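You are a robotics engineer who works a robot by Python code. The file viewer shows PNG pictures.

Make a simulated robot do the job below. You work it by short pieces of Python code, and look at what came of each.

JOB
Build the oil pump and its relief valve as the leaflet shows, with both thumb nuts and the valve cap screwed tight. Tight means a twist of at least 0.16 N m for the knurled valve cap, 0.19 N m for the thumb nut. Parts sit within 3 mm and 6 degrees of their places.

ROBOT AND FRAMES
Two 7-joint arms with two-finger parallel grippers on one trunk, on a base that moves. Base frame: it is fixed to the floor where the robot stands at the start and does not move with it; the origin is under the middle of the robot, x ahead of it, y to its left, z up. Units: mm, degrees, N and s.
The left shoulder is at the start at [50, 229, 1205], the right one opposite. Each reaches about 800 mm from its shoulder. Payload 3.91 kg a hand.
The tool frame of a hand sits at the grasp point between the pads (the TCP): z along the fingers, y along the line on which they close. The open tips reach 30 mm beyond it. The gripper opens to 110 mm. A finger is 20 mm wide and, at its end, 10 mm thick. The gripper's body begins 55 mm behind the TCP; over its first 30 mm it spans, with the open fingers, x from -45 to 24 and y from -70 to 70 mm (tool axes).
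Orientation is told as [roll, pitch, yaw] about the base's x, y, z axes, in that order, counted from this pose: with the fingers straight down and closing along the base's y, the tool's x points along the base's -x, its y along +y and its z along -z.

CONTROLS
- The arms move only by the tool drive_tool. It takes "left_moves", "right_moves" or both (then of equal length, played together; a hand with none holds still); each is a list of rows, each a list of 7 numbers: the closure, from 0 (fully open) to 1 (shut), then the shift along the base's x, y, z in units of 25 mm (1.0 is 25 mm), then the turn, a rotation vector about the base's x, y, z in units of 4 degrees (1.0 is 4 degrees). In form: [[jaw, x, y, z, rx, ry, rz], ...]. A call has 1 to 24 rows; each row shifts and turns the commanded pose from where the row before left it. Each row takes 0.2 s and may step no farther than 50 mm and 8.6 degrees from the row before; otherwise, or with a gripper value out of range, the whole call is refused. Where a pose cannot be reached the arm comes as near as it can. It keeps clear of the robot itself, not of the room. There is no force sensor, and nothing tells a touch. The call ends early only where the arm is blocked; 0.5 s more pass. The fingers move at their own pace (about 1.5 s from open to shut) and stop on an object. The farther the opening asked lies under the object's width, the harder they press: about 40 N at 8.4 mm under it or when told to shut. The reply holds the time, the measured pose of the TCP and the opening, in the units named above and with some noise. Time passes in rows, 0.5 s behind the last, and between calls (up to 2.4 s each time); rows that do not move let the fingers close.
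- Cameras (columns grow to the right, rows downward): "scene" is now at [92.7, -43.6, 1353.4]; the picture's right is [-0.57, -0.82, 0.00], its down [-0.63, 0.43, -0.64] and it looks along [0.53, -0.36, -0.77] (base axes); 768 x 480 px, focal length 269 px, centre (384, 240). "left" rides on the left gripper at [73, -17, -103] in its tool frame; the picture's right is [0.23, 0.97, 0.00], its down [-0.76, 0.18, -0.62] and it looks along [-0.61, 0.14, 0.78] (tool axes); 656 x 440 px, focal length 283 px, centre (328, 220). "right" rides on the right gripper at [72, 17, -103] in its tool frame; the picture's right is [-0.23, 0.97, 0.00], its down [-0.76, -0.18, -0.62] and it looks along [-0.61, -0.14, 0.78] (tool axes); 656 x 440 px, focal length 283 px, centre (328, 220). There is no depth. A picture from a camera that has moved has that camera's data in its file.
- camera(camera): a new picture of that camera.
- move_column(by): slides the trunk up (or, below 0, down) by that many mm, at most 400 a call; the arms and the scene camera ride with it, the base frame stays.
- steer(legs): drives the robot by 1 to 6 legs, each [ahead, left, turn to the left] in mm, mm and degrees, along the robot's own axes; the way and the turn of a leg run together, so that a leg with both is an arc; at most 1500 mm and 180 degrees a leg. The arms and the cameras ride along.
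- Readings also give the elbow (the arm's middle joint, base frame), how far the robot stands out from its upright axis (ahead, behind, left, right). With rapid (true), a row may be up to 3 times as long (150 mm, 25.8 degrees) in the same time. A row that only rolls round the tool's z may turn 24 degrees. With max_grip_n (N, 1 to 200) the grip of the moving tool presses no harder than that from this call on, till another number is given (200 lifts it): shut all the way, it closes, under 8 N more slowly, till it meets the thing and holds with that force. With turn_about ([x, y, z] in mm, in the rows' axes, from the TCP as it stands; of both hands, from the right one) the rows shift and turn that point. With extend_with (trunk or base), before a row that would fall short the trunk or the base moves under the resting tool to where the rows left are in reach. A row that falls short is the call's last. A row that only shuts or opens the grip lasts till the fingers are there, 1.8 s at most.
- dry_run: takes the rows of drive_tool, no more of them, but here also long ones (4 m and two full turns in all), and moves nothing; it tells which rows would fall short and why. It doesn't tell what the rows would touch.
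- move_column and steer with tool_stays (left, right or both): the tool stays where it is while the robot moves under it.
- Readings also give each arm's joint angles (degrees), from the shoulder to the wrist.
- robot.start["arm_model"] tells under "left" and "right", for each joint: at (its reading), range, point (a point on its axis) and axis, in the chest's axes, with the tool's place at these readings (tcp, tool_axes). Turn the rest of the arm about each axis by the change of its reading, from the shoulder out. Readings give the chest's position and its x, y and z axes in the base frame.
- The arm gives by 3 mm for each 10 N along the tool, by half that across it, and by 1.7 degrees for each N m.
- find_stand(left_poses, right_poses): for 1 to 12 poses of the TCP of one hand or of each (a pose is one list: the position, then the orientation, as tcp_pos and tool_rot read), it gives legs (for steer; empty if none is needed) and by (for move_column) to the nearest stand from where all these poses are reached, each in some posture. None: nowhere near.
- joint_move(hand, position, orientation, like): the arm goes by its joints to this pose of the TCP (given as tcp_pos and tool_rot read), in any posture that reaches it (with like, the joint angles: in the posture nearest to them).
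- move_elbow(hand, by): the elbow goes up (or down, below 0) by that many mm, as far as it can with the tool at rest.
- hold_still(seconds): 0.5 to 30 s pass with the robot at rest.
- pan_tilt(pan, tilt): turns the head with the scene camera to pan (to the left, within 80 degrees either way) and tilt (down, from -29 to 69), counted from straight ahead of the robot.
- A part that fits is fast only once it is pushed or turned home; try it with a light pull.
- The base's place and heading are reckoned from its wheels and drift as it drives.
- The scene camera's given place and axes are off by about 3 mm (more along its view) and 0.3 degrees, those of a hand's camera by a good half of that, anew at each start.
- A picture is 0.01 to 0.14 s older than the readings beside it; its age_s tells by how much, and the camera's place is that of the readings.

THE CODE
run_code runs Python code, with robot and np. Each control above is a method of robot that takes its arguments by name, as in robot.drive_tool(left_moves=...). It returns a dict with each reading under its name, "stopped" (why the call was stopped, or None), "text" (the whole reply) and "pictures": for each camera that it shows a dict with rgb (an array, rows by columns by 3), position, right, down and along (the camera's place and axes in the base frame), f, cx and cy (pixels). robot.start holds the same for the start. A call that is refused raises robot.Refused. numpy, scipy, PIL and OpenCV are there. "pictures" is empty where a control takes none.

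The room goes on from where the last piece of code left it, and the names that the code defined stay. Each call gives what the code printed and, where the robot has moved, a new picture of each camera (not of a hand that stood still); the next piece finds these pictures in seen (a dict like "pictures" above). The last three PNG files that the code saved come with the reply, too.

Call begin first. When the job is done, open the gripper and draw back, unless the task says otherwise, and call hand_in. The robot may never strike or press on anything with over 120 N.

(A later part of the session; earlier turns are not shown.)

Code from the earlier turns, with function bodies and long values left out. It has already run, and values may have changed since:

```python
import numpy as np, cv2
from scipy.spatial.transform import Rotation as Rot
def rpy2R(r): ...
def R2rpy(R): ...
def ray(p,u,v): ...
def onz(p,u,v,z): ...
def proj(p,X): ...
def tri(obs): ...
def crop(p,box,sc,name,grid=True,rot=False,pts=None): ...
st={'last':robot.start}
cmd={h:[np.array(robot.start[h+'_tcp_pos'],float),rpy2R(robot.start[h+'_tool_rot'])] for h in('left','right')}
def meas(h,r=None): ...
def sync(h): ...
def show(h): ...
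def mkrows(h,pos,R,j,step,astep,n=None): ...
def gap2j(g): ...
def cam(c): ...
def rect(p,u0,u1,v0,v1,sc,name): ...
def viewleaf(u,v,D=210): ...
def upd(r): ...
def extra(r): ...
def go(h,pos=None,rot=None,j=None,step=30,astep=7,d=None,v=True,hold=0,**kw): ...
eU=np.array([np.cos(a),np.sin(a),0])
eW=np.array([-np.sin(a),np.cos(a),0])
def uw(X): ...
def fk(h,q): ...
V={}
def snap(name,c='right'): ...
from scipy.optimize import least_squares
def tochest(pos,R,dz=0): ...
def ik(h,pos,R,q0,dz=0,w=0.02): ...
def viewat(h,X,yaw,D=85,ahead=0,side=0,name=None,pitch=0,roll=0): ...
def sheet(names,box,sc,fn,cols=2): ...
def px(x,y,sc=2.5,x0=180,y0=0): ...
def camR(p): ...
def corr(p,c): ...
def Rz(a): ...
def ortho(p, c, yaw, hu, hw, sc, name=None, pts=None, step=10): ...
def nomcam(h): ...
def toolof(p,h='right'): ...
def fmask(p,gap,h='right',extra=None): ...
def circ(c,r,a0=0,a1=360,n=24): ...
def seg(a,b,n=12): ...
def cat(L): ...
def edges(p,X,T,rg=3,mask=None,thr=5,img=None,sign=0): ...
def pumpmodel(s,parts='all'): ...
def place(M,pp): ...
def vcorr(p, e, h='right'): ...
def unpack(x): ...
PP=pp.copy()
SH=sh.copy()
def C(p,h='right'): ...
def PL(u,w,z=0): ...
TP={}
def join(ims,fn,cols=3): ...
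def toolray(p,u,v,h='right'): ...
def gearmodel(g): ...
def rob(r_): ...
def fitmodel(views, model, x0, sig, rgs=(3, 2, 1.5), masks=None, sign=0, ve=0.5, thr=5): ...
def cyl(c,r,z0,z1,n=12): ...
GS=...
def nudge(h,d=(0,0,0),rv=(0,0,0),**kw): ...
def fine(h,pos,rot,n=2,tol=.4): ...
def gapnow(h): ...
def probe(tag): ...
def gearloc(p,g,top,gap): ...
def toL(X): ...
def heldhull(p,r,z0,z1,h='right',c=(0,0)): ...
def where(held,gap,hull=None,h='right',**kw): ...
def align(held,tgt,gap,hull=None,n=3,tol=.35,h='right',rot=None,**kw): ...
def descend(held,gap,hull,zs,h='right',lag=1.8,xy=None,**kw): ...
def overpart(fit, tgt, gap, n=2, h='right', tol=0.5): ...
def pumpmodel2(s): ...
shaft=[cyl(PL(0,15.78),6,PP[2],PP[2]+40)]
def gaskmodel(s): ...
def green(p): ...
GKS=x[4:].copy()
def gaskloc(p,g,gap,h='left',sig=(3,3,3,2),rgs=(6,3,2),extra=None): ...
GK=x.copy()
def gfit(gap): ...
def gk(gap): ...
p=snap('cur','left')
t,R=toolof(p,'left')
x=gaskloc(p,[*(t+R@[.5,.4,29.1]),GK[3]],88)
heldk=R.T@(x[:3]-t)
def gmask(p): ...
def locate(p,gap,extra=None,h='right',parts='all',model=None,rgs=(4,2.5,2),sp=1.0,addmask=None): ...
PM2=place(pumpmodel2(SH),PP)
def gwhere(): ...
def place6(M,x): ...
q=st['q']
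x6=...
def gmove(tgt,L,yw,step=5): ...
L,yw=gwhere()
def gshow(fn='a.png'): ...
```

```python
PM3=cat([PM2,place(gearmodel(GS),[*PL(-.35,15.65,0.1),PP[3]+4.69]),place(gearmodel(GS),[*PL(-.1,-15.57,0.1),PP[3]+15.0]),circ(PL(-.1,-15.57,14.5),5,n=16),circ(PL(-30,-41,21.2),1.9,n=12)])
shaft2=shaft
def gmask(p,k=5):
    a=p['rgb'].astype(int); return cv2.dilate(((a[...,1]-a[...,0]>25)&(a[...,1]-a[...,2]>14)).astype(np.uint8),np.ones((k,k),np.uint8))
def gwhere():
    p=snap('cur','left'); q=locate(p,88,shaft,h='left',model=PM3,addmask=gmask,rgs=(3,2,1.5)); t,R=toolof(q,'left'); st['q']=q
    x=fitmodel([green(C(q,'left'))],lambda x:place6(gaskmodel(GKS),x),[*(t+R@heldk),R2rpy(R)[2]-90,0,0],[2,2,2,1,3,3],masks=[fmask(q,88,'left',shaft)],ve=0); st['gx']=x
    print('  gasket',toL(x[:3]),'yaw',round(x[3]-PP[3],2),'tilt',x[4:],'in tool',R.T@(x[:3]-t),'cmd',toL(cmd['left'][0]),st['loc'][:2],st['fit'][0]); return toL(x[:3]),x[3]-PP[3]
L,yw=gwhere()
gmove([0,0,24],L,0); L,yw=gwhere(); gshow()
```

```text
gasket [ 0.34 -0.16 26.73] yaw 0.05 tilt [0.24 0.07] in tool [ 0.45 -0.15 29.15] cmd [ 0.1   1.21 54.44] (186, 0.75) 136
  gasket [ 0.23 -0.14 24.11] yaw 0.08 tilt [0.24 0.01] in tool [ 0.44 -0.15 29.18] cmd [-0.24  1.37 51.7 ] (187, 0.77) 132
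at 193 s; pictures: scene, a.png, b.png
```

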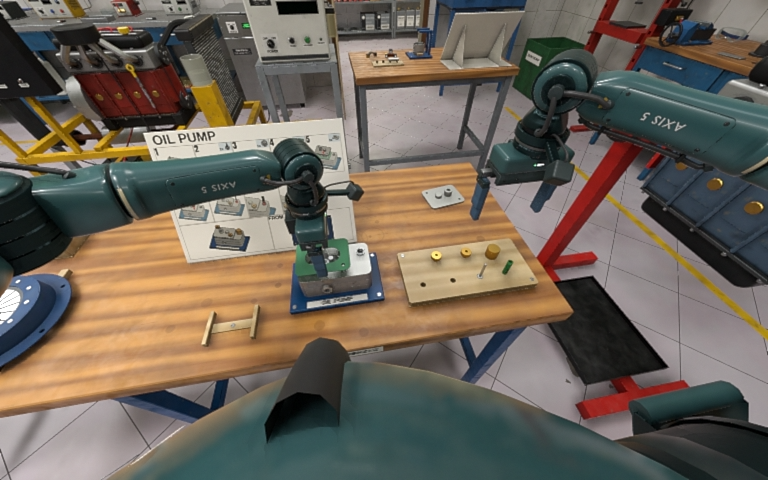

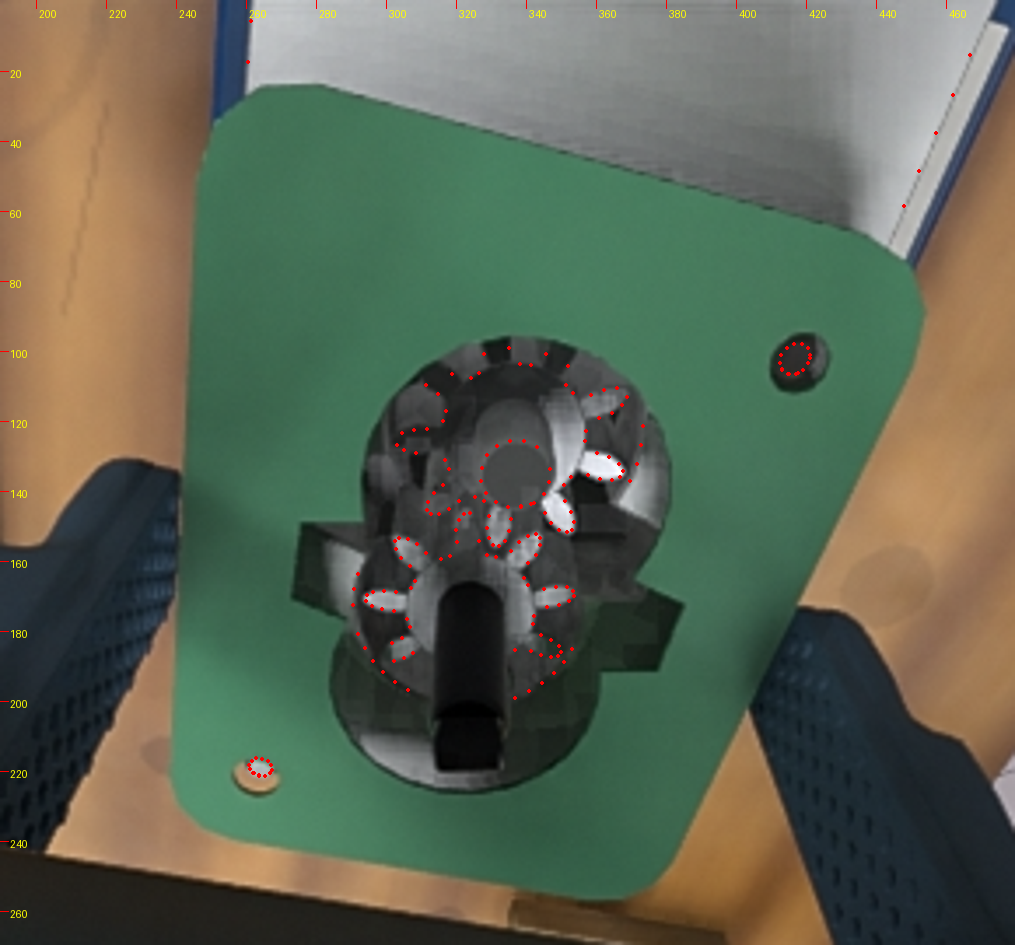

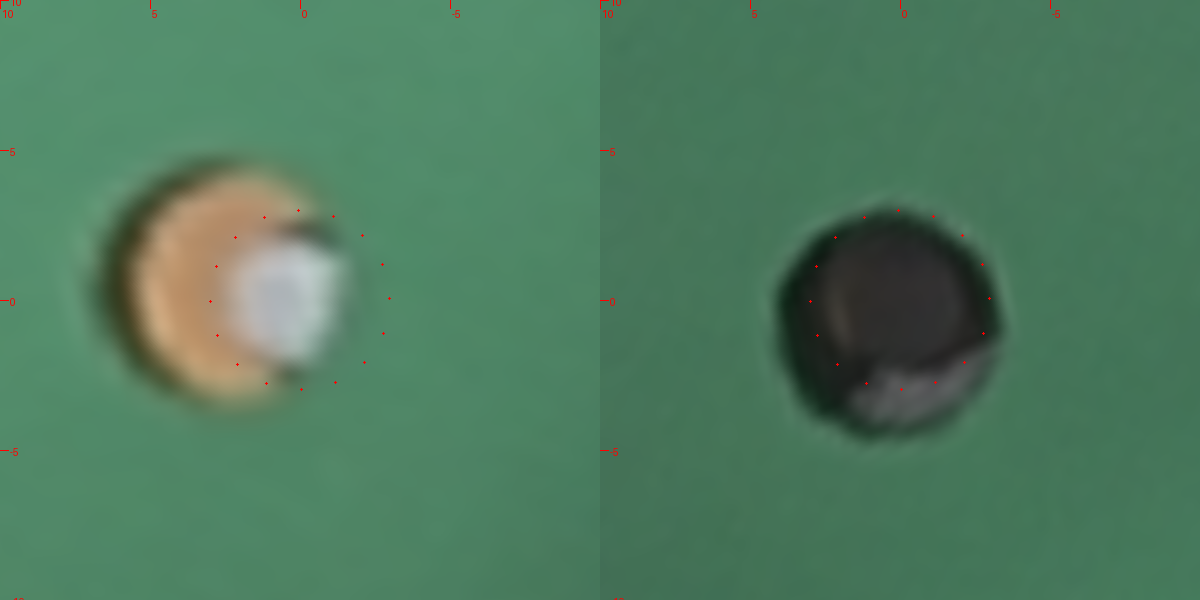

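```python
for dz in(-3,-3,-5,-5,-5):
    e=Rz(PP[3])@np.r_[-L[:2],0]*.5*(np.linalg.norm(L[:2])>.4)
    nudge('left',e+[0,0,dz],step=1.5,hold=1); L,yw=gwhere()
    if abs(st['gx'][4:]).max()>1.5: print('tilted'); break
gshow()
```

```text
gasket [ 0.29 -0.06 20.81] yaw 0.04 tilt [ 0.27 -0.19] in tool [ 0.45 -0.13 29.13] cmd [-0.24  1.37 48.7 ] (204, 0.8) 130
  gasket [ 0.27  0.87 17.8 ] yaw 0.05 tilt [ 0.17 -0.19] in tool [ 0.45 -0.12 29.1 ] cmd [-0.24  1.37 45.7 ] (193, 0.76) 130
  gasket [ 0.21  0.09 13.13] yaw 0.12 tilt [ 0.17 -0.25] in tool [ 0.52 -0.19 28.89] cmd [-0.38  0.93 40.7 ] (197, 0.74) 125
  gasket [-0.68  0.22  8.7 ] yaw 0.05 tilt [ 0.64 -0.26] in tool [ 0.47 -0.19 29.08] cmd [-0.38  0.93 35.7 ] (208, 0.76) 117
  gasket [-0.14 -0.05  3.62] yaw -0.03 tilt [ 0.6 -0. ] in tool [ 0.51 -0.17 28.89] cmd [-0.04  0.82 30.7 ] (210, 0.83) 117
at 198 s; pictures: scene, left, a.png, b.png
```

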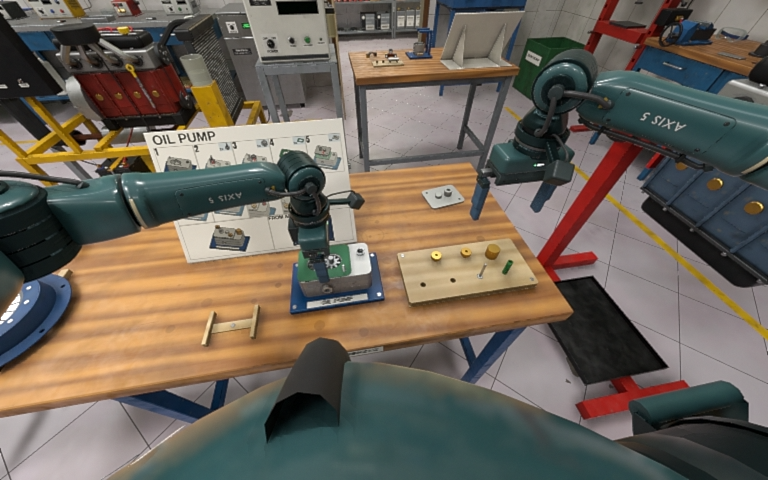

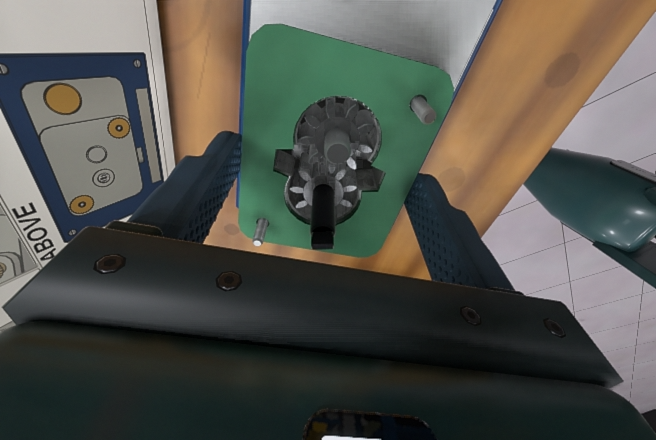

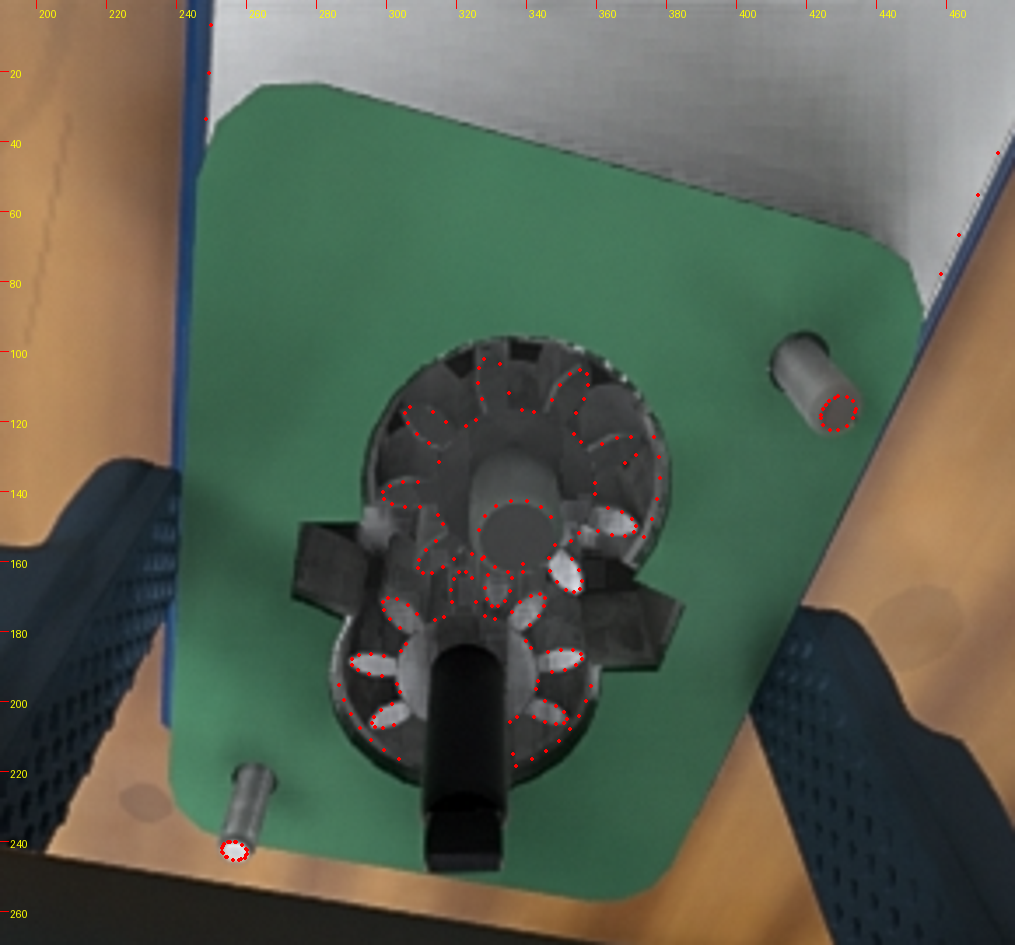

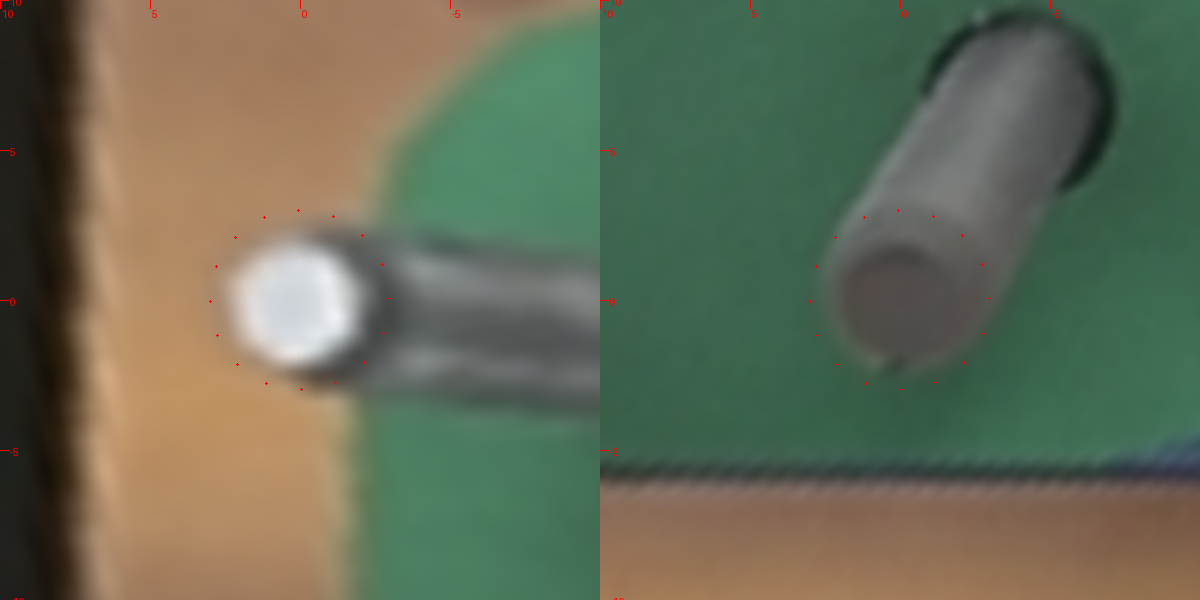

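```python
nudge('left',[0,0,-2.8],step=1.5,hold=1); L,yw=gwhere()
go('left',j=gap2j(102),hold=2)
go('left',d=[0,0,70],step=10,v=False)
go('left',PL(0,-10,100),[0,0,-12],j=0,astep=8,hold=2)
p=snap('gask','left'); q=locate(p,110,shaft,h='left',model=PM3,addmask=gmask); x=gaskloc(q,[*PL(0,0,1),PP[3]],110,extra=shaft); print(toL(x[:3]),x[3]-PP[3],st['fit'][:2])
ortho(C(q,'left'),PL(0,-20,1),-12,60,90,8,'a.png')
go('left',[450,20,1080],[0,0,0])
```

```text
gasket [ 0.02 -0.14  1.2 ] yaw 0.0 tilt [ 0.06 -0.02] in tool [ 0.52 -0.2  28.88] cmd [-0.04  0.82 27.9 ] (203, 0.85) 115
left t 199.4 pos [513.5, -384.5, 919.2] rot [0.1, -0.1, 78.1] gap 102.6 | cmd [ 514.81 -383.42  916.45] [ 0.2  -0.21 77.75] | stop None
left t 204.1 pos [511.1, -394.9, 991.6] rot [0.0, -0.1, -12.1] gap 110.0 | cmd [ 512.6  -394.02  988.54] [  0.   0. -12.] | stop None
[ 0.32 -0.45  1.23] -0.07398677473804405 (np.int64(127), np.float64(0.412026573915659))
left t 207.6 pos [449.8, 19.1, 1080.5] rot [0.1, 0.1, 0.1] gap 110.0 | cmd [ 450.   20. 1080.] [0. 0. 0.] | stop None
at 208 s; pictures: scene, left, a.png
```

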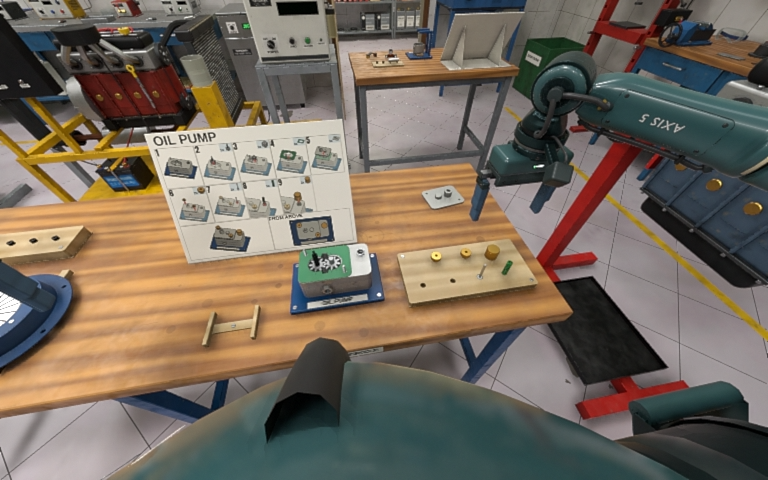

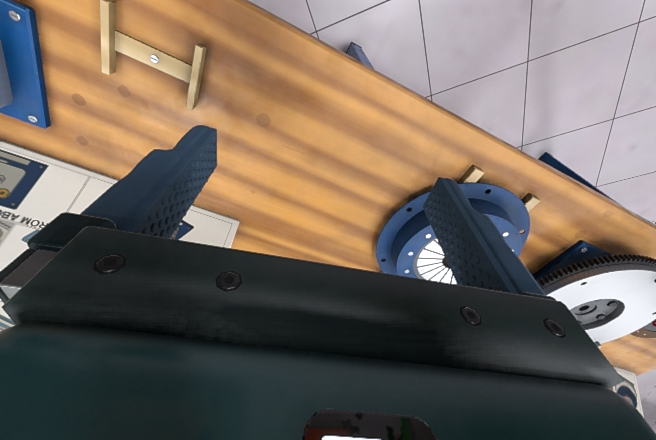

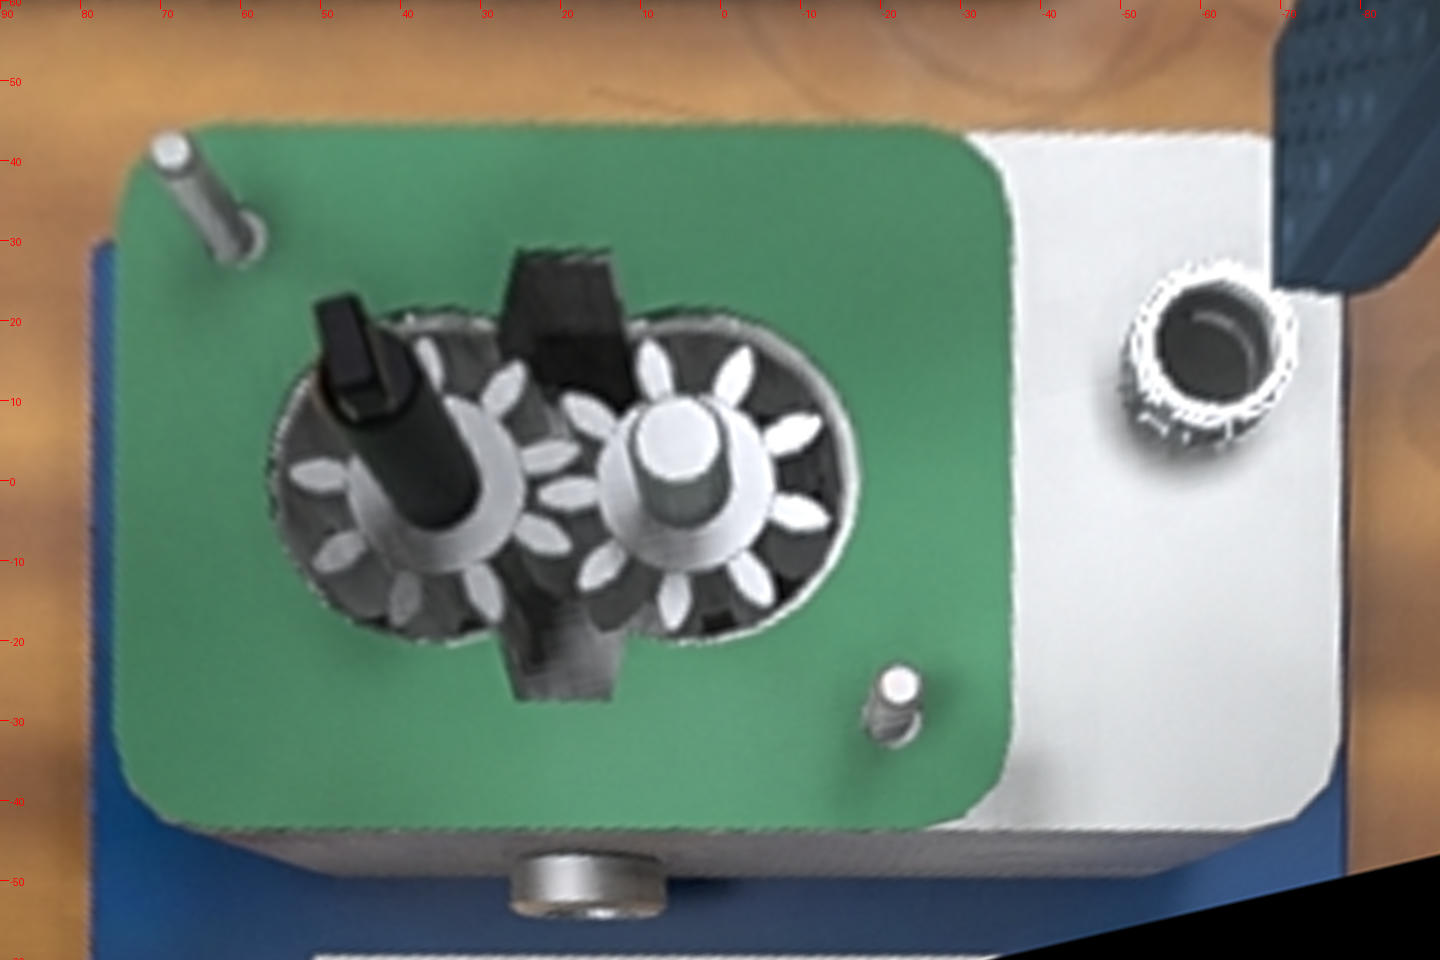

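```python
go('right',[330,-700,1000],[0,0,-12],v=False)
go('right',[330,-700,1000],[0,0,-225],astep=8,v=False) if False else None
go('right',rot=[0,0,-120],astep=8,v=False); go('right',rot=[0,0,-235],astep=8,v=False)
R=Rz(-235)@rpy2R([0,-25,0]); go('right',rot=R)
p=snap('body'); crop(p,(0,0,656,300),2.3,'a.png',rot=True,grid=False)
print(st['last']['text'])
print('cover',uw(onz(seen['scene'],443,196,825)),onz(seen['scene'],443,196,825))
```

```text
right t 216.6 pos [330.1, -700.5, 999.4] rot [-0.1, -25.5, 125.3] gap 110.2 | cmd [ 330. -700. 1000.] [  0. -25. 125.] | stop None
time: 216.6
left_tcp_pos: [449.6, 19.1, 1080.5]
left_tool_rot: [0.0, 0.1, 0.0]
left_finger_gap: 110.0
left_joint angles: [96.5, 91.5, -83.5, 116.0, -84.3, 101.8, -143.0]
left_elbow: [201.9, 178.3, 1208.7]
right_tcp_pos: [330.1, -700.5, 999.4]
right_tool_rot: [-0.1, -25.5, 125.3]
right_finger_gap: 110.2
right_joint angles: [74.3, 69.5, -77.4, 106.4, -70.8, 94.0, 80.1]
right_elbow: [96.3, -869.8, 1172.5]
right joints allow a turn about the tool's z of: [90.0, -250.0]
trunk travel left (down, up): [-429.0, 74.0]
robot x, y, heading: [35.6, -335.0, -11.6]
stands out: [482.0, 295.0, 598.0, 577.0]
chest position: [32.3, -335.0, 1205.6]
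chest axes: [[0.9787, -0.2053, 0.0], [0.2053, 0.9787, 0.0], [0.0, 0.0, 1.0]]
head pan, tilt: [-10.0, 47.9]
cover [ 838.45 -637.68  825.  ] [ 690.33 -795.66  825.  ]
at 217 s; pictures: scene, right, a.png
```

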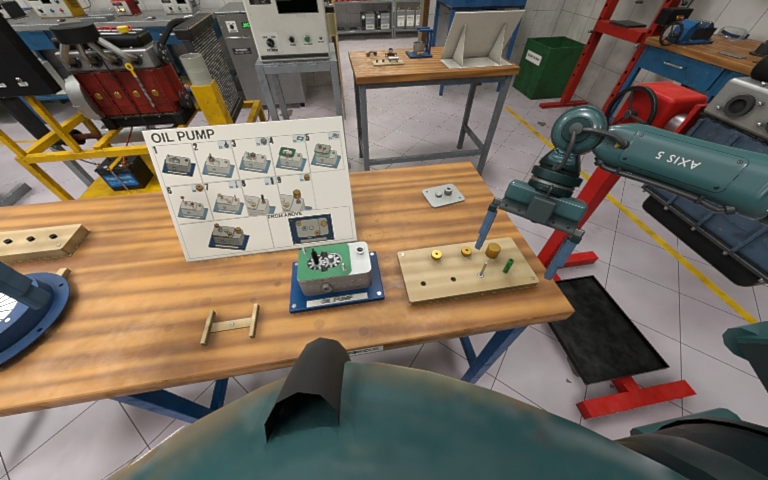

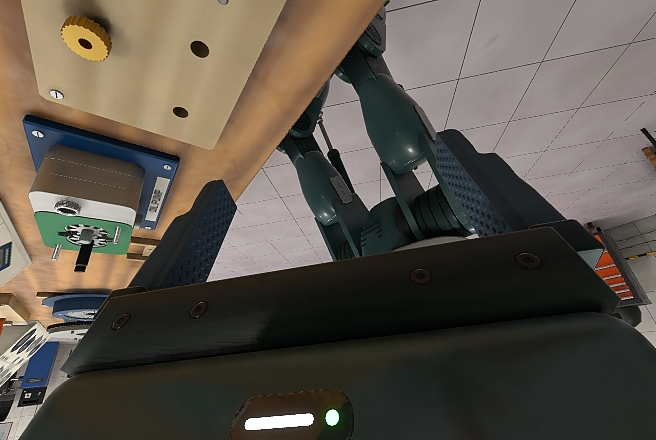

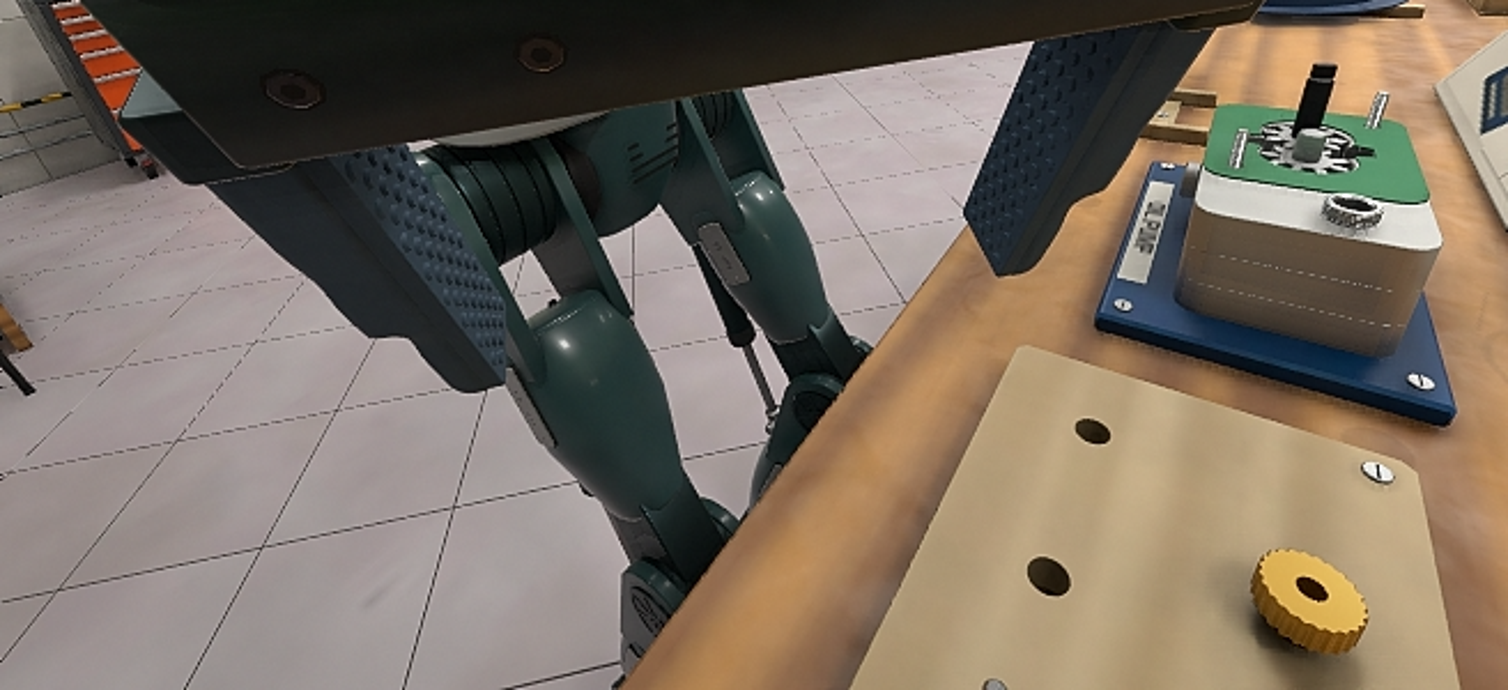

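```python
go('right',rot=[0,0,-235],v=False); go('right',rot=[0,0,-120],astep=8,v=False); go('right',[300,-720,1080],[0,0,-30],astep=8)
def ikb(h,pos,R,q0,base,z=1205):
    sv=st['last']; c=base[0]*eU+base[1]*eW; st['last']={'chest axes':Rz(-11.8+base[2]).T.tolist(),'chest position':[c[0],c[1],z]}
    try: return ik(h,pos,R,q0)
    finally: st['last']=sv
for base in([108,-450,40],[108,-420,45]):
    print(base)
    for nm,pos,yw in(('cover',[690,-796,850],-60),('coverup',[690,-796,960],-60),('pump',PL(0,0,32),-60),('pumpup',PL(0,0,110),-60),('n1',[465,-637,875],-12),('spr',[372,-768,895],-12)):
        q,e,m,el=ikb('right',pos,rpy2R([0,0,yw]),np.array([88,50,-100,90,-90,75,-60.]),base); print(nm,q.round(),round(e,1),round(m),el.round())
```

```text
right t 224.2 pos [299.5, -721.5, 1080.1] rot [0.4, -0.5, -29.9] gap 110.2 | cmd [ 300. -720. 1080.] [  0.   0. -30.] | stop None
[108, -450, 40]
cover [  72.   66.  -99.   49.  -78.   66. -111.] 0.0 47 [ 184. -505.  -47.]
coverup [  88.   74.  -99.   60.  -85.   80. -106.] 0.0 35 [ 157. -521.   -7.]
pump [  86.   38. -102.   95.  -94.   76.  -34.] 0.0 39 [ 306. -403.  -22.]
pumpup [ 94.  39. -99.  97. -87.  84. -34.] 0.0 31 [ 303. -409.   16.]
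n1 [  81.   84. -109.  122. -107.   67.  -98.] 0.0 22 [ 100. -535.  -15.]
spr [  69.  118. -106.  135. -109.   59. -119.] 0.0 9 [ -72. -512.   40.]
[108, -420, 45]
cover [  71.   77. -102.   52.  -73.   63. -115.] 0.0 45 [ 133. -526.  -34.]
coverup [  88.   85. -100.   62.  -85.   80. -110.] 0.0 35 [  98. -536.   -5.]
pump [  86.   51. -103.  105.  -97.   76.  -31.] 0.0 39 [ 260. -457.  -18.]
pumpup [ 95.  53. -99. 108. -89.  84. -32.] 0.0 31 [ 254. -463.   14.]
n1 [  77.   98. -108.  126. -108.   64. -103.] 0.0 18 [  25. -539.   -1.]
spr [  64.  130. -109.  133. -106.   51. -128.] 0.0 11 [-118. -479.   74.]
at 224 s; pictures: scene, right
```

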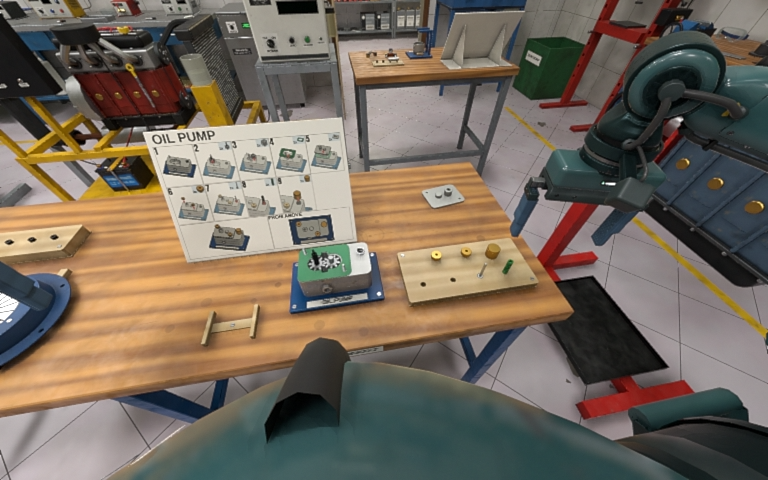

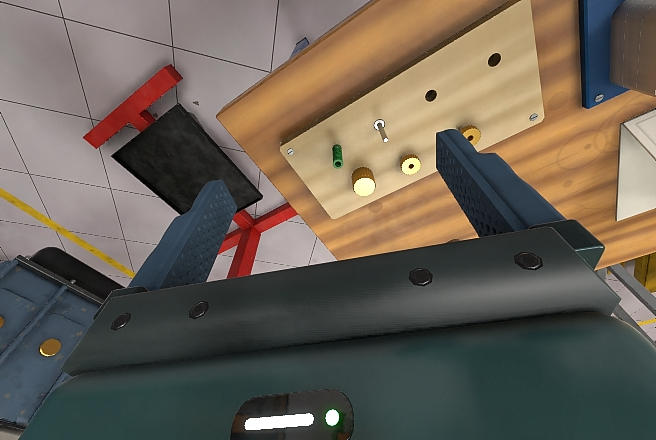

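```python
r=upd(robot.steer(legs=[[0,0,40.0],[-82,-101,0]])); print(r['text']); print(uw(np.r_[r['robot x, y, heading'][:2],0]))
sync('left');sync('right')
r=upd(robot.pan_tilt(pan=-45,tilt=48))
```

```text
time: 227.9
left_tcp_pos: [88.8, 80.0, 1082.0]
left_tool_rot: [0.0, 0.1, 40.7]
left_finger_gap: 110.0
left_joint angles: [96.3, 91.6, -83.9, 116.2, -84.6, 101.3, -143.0]
left_elbow: [-201.5, 40.1, 1209.7]
right_tcp_pos: [459.5, -577.8, 1079.8]
right_tool_rot: [0.3, -0.4, 10.7]
right_finger_gap: 110.2
right_joint angles: [83.8, 78.3, -70.3, 126.4, -83.1, 101.2, -113.3]
right_elbow: [376.3, -859.4, 1206.1]
trunk travel left (down, up): [-428.0, 75.0]
robot x, y, heading: [7.0, -462.2, 28.7]
stands out: [389.0, 295.0, 598.0, 594.0]
chest position: [5.1, -461.5, 1207.7]
chest axes: [[0.8758, 0.4826, 0.0003], [-0.4826, 0.8758, 0.0003], [-0.0001, -0.0004, 1.0]]
head pan, tilt: [-10.0, 47.9]
[ 101.37 -451.      0.  ]
at 229 s; pictures: scene, right, left
```

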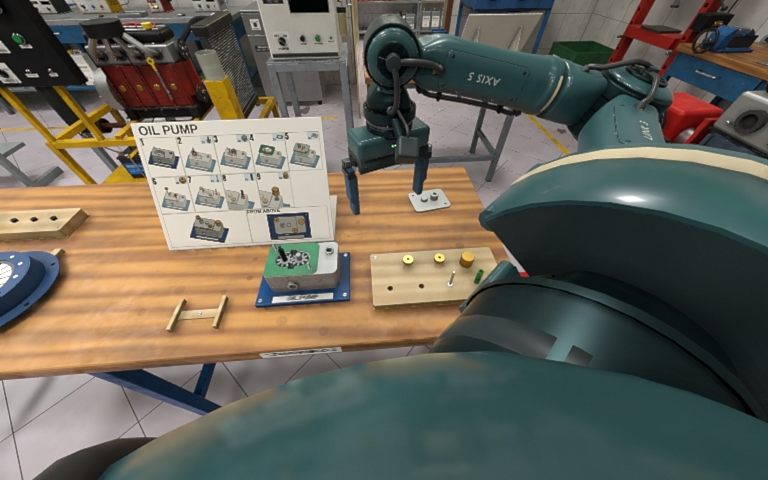

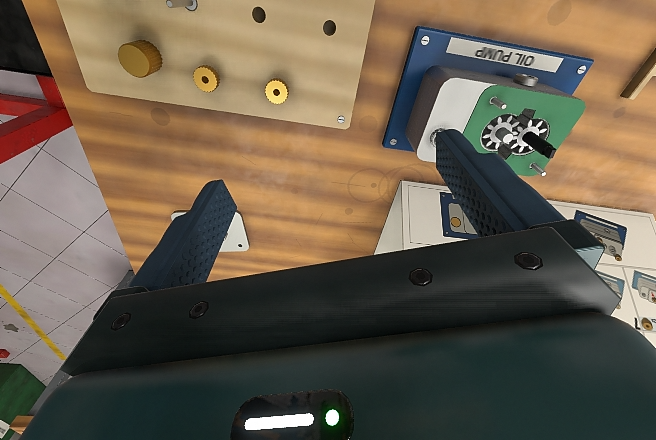

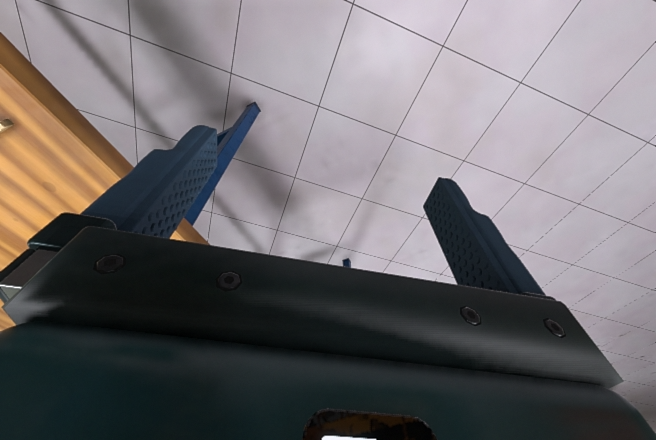

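```python
PPold=PP.copy()
go('right',PL(0,-20,130),[0,0,-12],v=False)
for n,yw in enumerate((-12,-102,-190)):
    viewat('right',PL(0,-15,0),yw,95,name='q%d'%n); print(st['last']['right_joint angles'])
def pm_gask():
    uf,ub,wl,wr,c,Rp,un,rb,zb,su,sw,sz,sr,vu,vw,vz,vr=SH
    return cat([seg([uf,-86,0],[uf,-60,0],8),seg([ub,-86,0],[ub,-60,0],8),seg([-30,wr,0],[30,wr,0],18),circ([su,sw,sz],sr,n=10),circ([-su,-sw,sz],sr,n=10),circ([vu,vw,vz],vr,n=16),place(gaskmodel(GKS),[.2,-.3,1.1,0]),place(gearmodel(GS),[-.35,15.65,0.1,4.69]),place(gearmodel(GS),[-.1,-15.57,0.1,15.0])])
vs=[C(V['q%d'%i]) for i in range(3)]
sheet(['q0','q1','q2'],(170,0,490,240),2.5,'a.png')
crop(vs[0],(190,0,480,240),4,'b.png',pts=place(pm_gask(),PP)[0])
```

```text
[76.6, 42.4, -78.5, 98.8, -99.2, 93.8, -84.3]
[73.3, 42.0, -74.5, 98.7, -101.6, 95.6, 5.3]
[70.7, 41.3, -70.4, 98.8, -103.3, 98.5, 93.1]
at 238 s; pictures: scene, right, a.png, b.png
```

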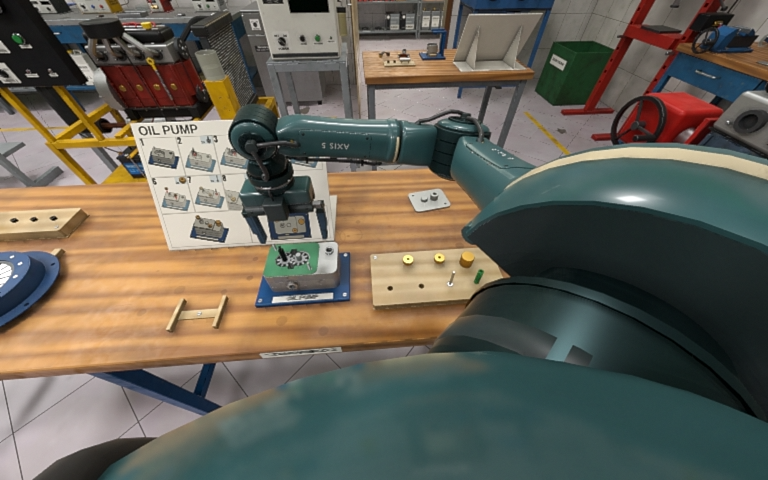

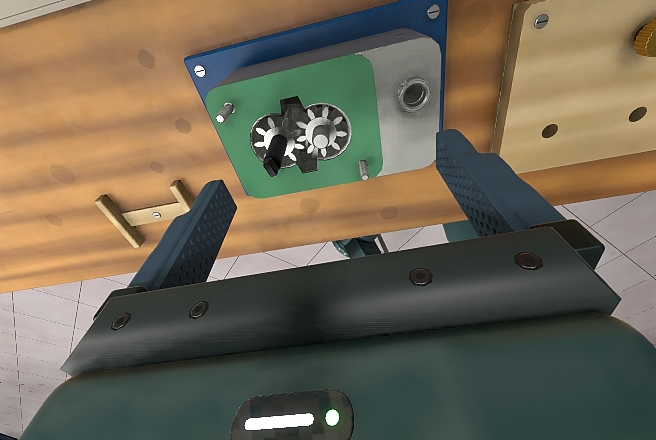

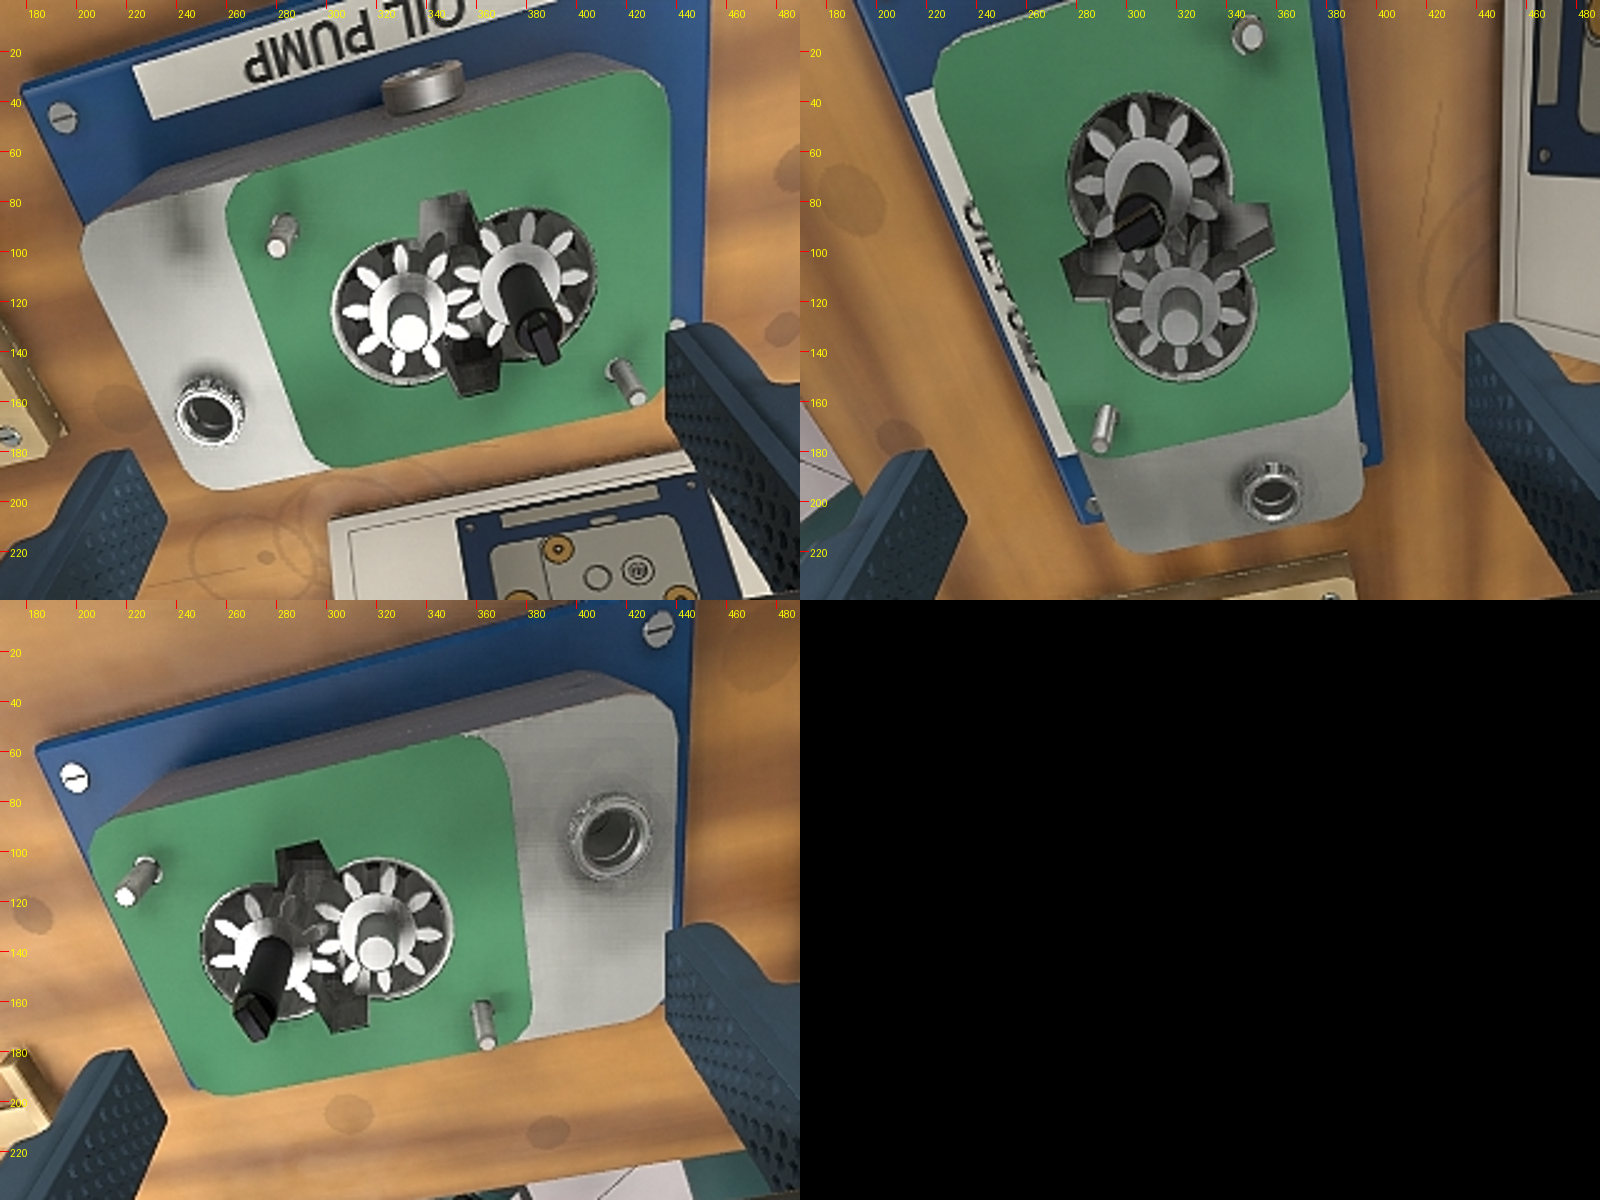

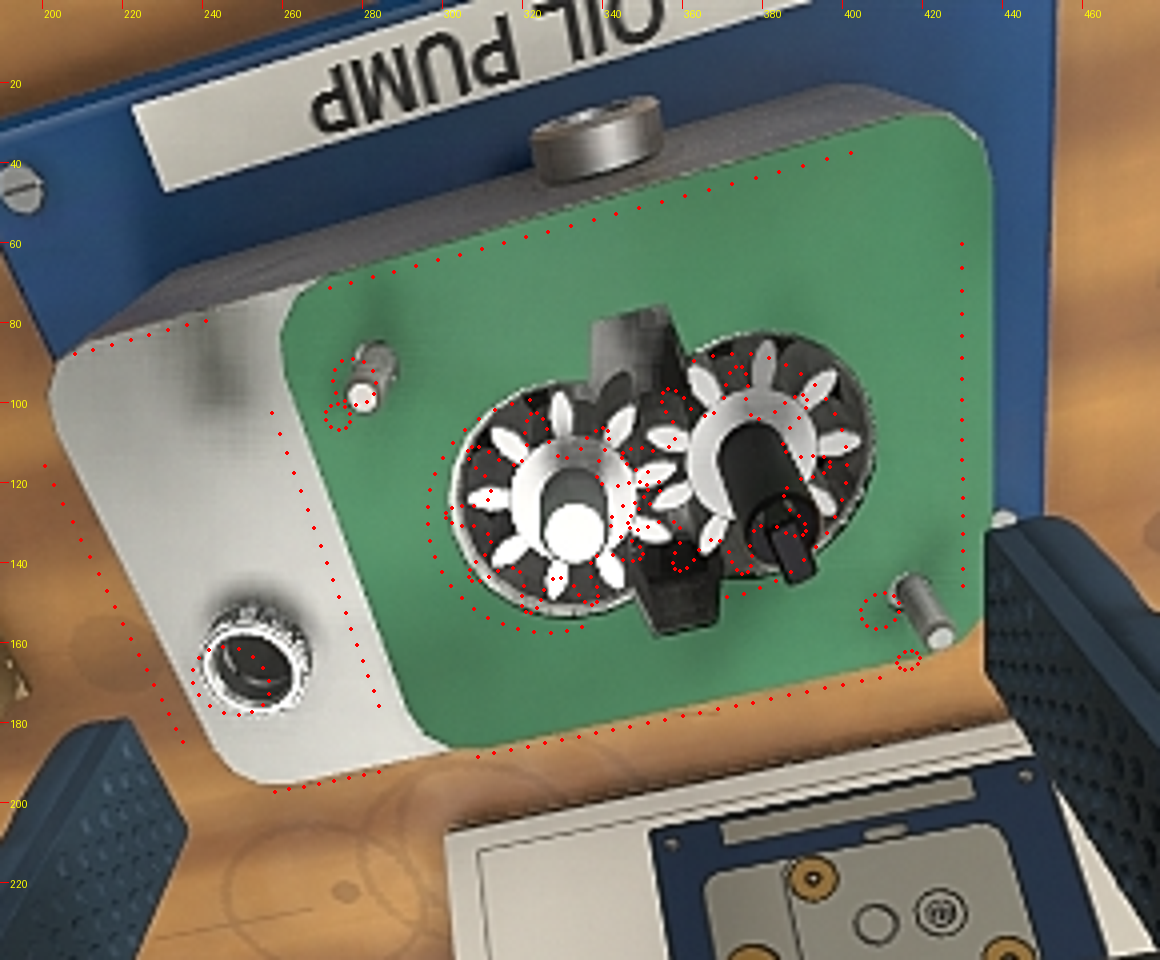

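```python
sl=tri([(vs[0],*px(637,398,x0=170)),(vs[1],*px(452,37,x0=170)),(vs[2],*px(125,297,x0=170))])[0]
sr_=tri([(vs[0],*px(276,247,x0=170)),(vs[1],*px(301,443,x0=170)),(vs[2],*px(487,443,x0=170))])[0]
d=sl-sr_; PP=np.r_[(sl+sr_)/2-[0,0,21.2],np.degrees(np.arctan2(d[1],d[0])-np.arctan2(41,30))]; print(PP)
PG=pm_gask()
PP=fitmodel(vs,lambda x:place(PG,x),PP,[2,2,2,1],masks=[fmask(V['q%d'%i],110,extra=[cyl(PL(0,15.78),6,PP[2],PP[2]+40)]) for i in range(3)]); print(PP,st['fit'])
def old2new(X): return PP[:3]+Rz(PP[3]-PPold[3])@(np.array(X)-PPold[:3])
TPn={k:old2new(v) for k,v in TP.items()}
# base plate and label, in the pump frame
shaft=[cyl(PL(0,15.78),6,PP[2],PP[2]+40)]
qs=[C(locate(V['q%d'%i],110,shaft,model=place(PG,PP))) for i in range(3)]
ortho(qs[0],PL(0,-20,-61),PP[3],90,120,6,'a.png')
CV=old2new([690,-796,825.])
go('right',PL(0,-100,130),[0,0,-150],v=False,astep=8)
go('right',[580,-700,1000],[0,0,-100],v=False,astep=8)
for n,yw in enumerate((-12,-102,-190)):
    viewat('right',CV,yw,110,name='c%d'%n); print(st['last']['right_joint angles'])
sheet(['c0','c1','c2'],(170,0,490,240),2.5,'b.png')
```

```text
[ 513.48 -378.72  888.21  -11.24]
[ 513.64 -378.72  889.36  -11.25] (np.int64(1078), np.float64(0.6296344294636638), array([[-0.26, -0.14, -0.58],
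       [ 0.54,  0.06,  0.52],
       [-0.27,  0.09,  0.14]]))
[64.7, 69.5, -68.3, 53.7, -95.4, 83.3, -156.4]
[63.2, 69.2, -65.6, 53.8, -96.8, 83.7, -66.2]
[62.5, 69.4, -64.5, 54.4, -97.4, 84.0, 22.3]
at 250 s; pictures: scene, right, a.png, b.png
```

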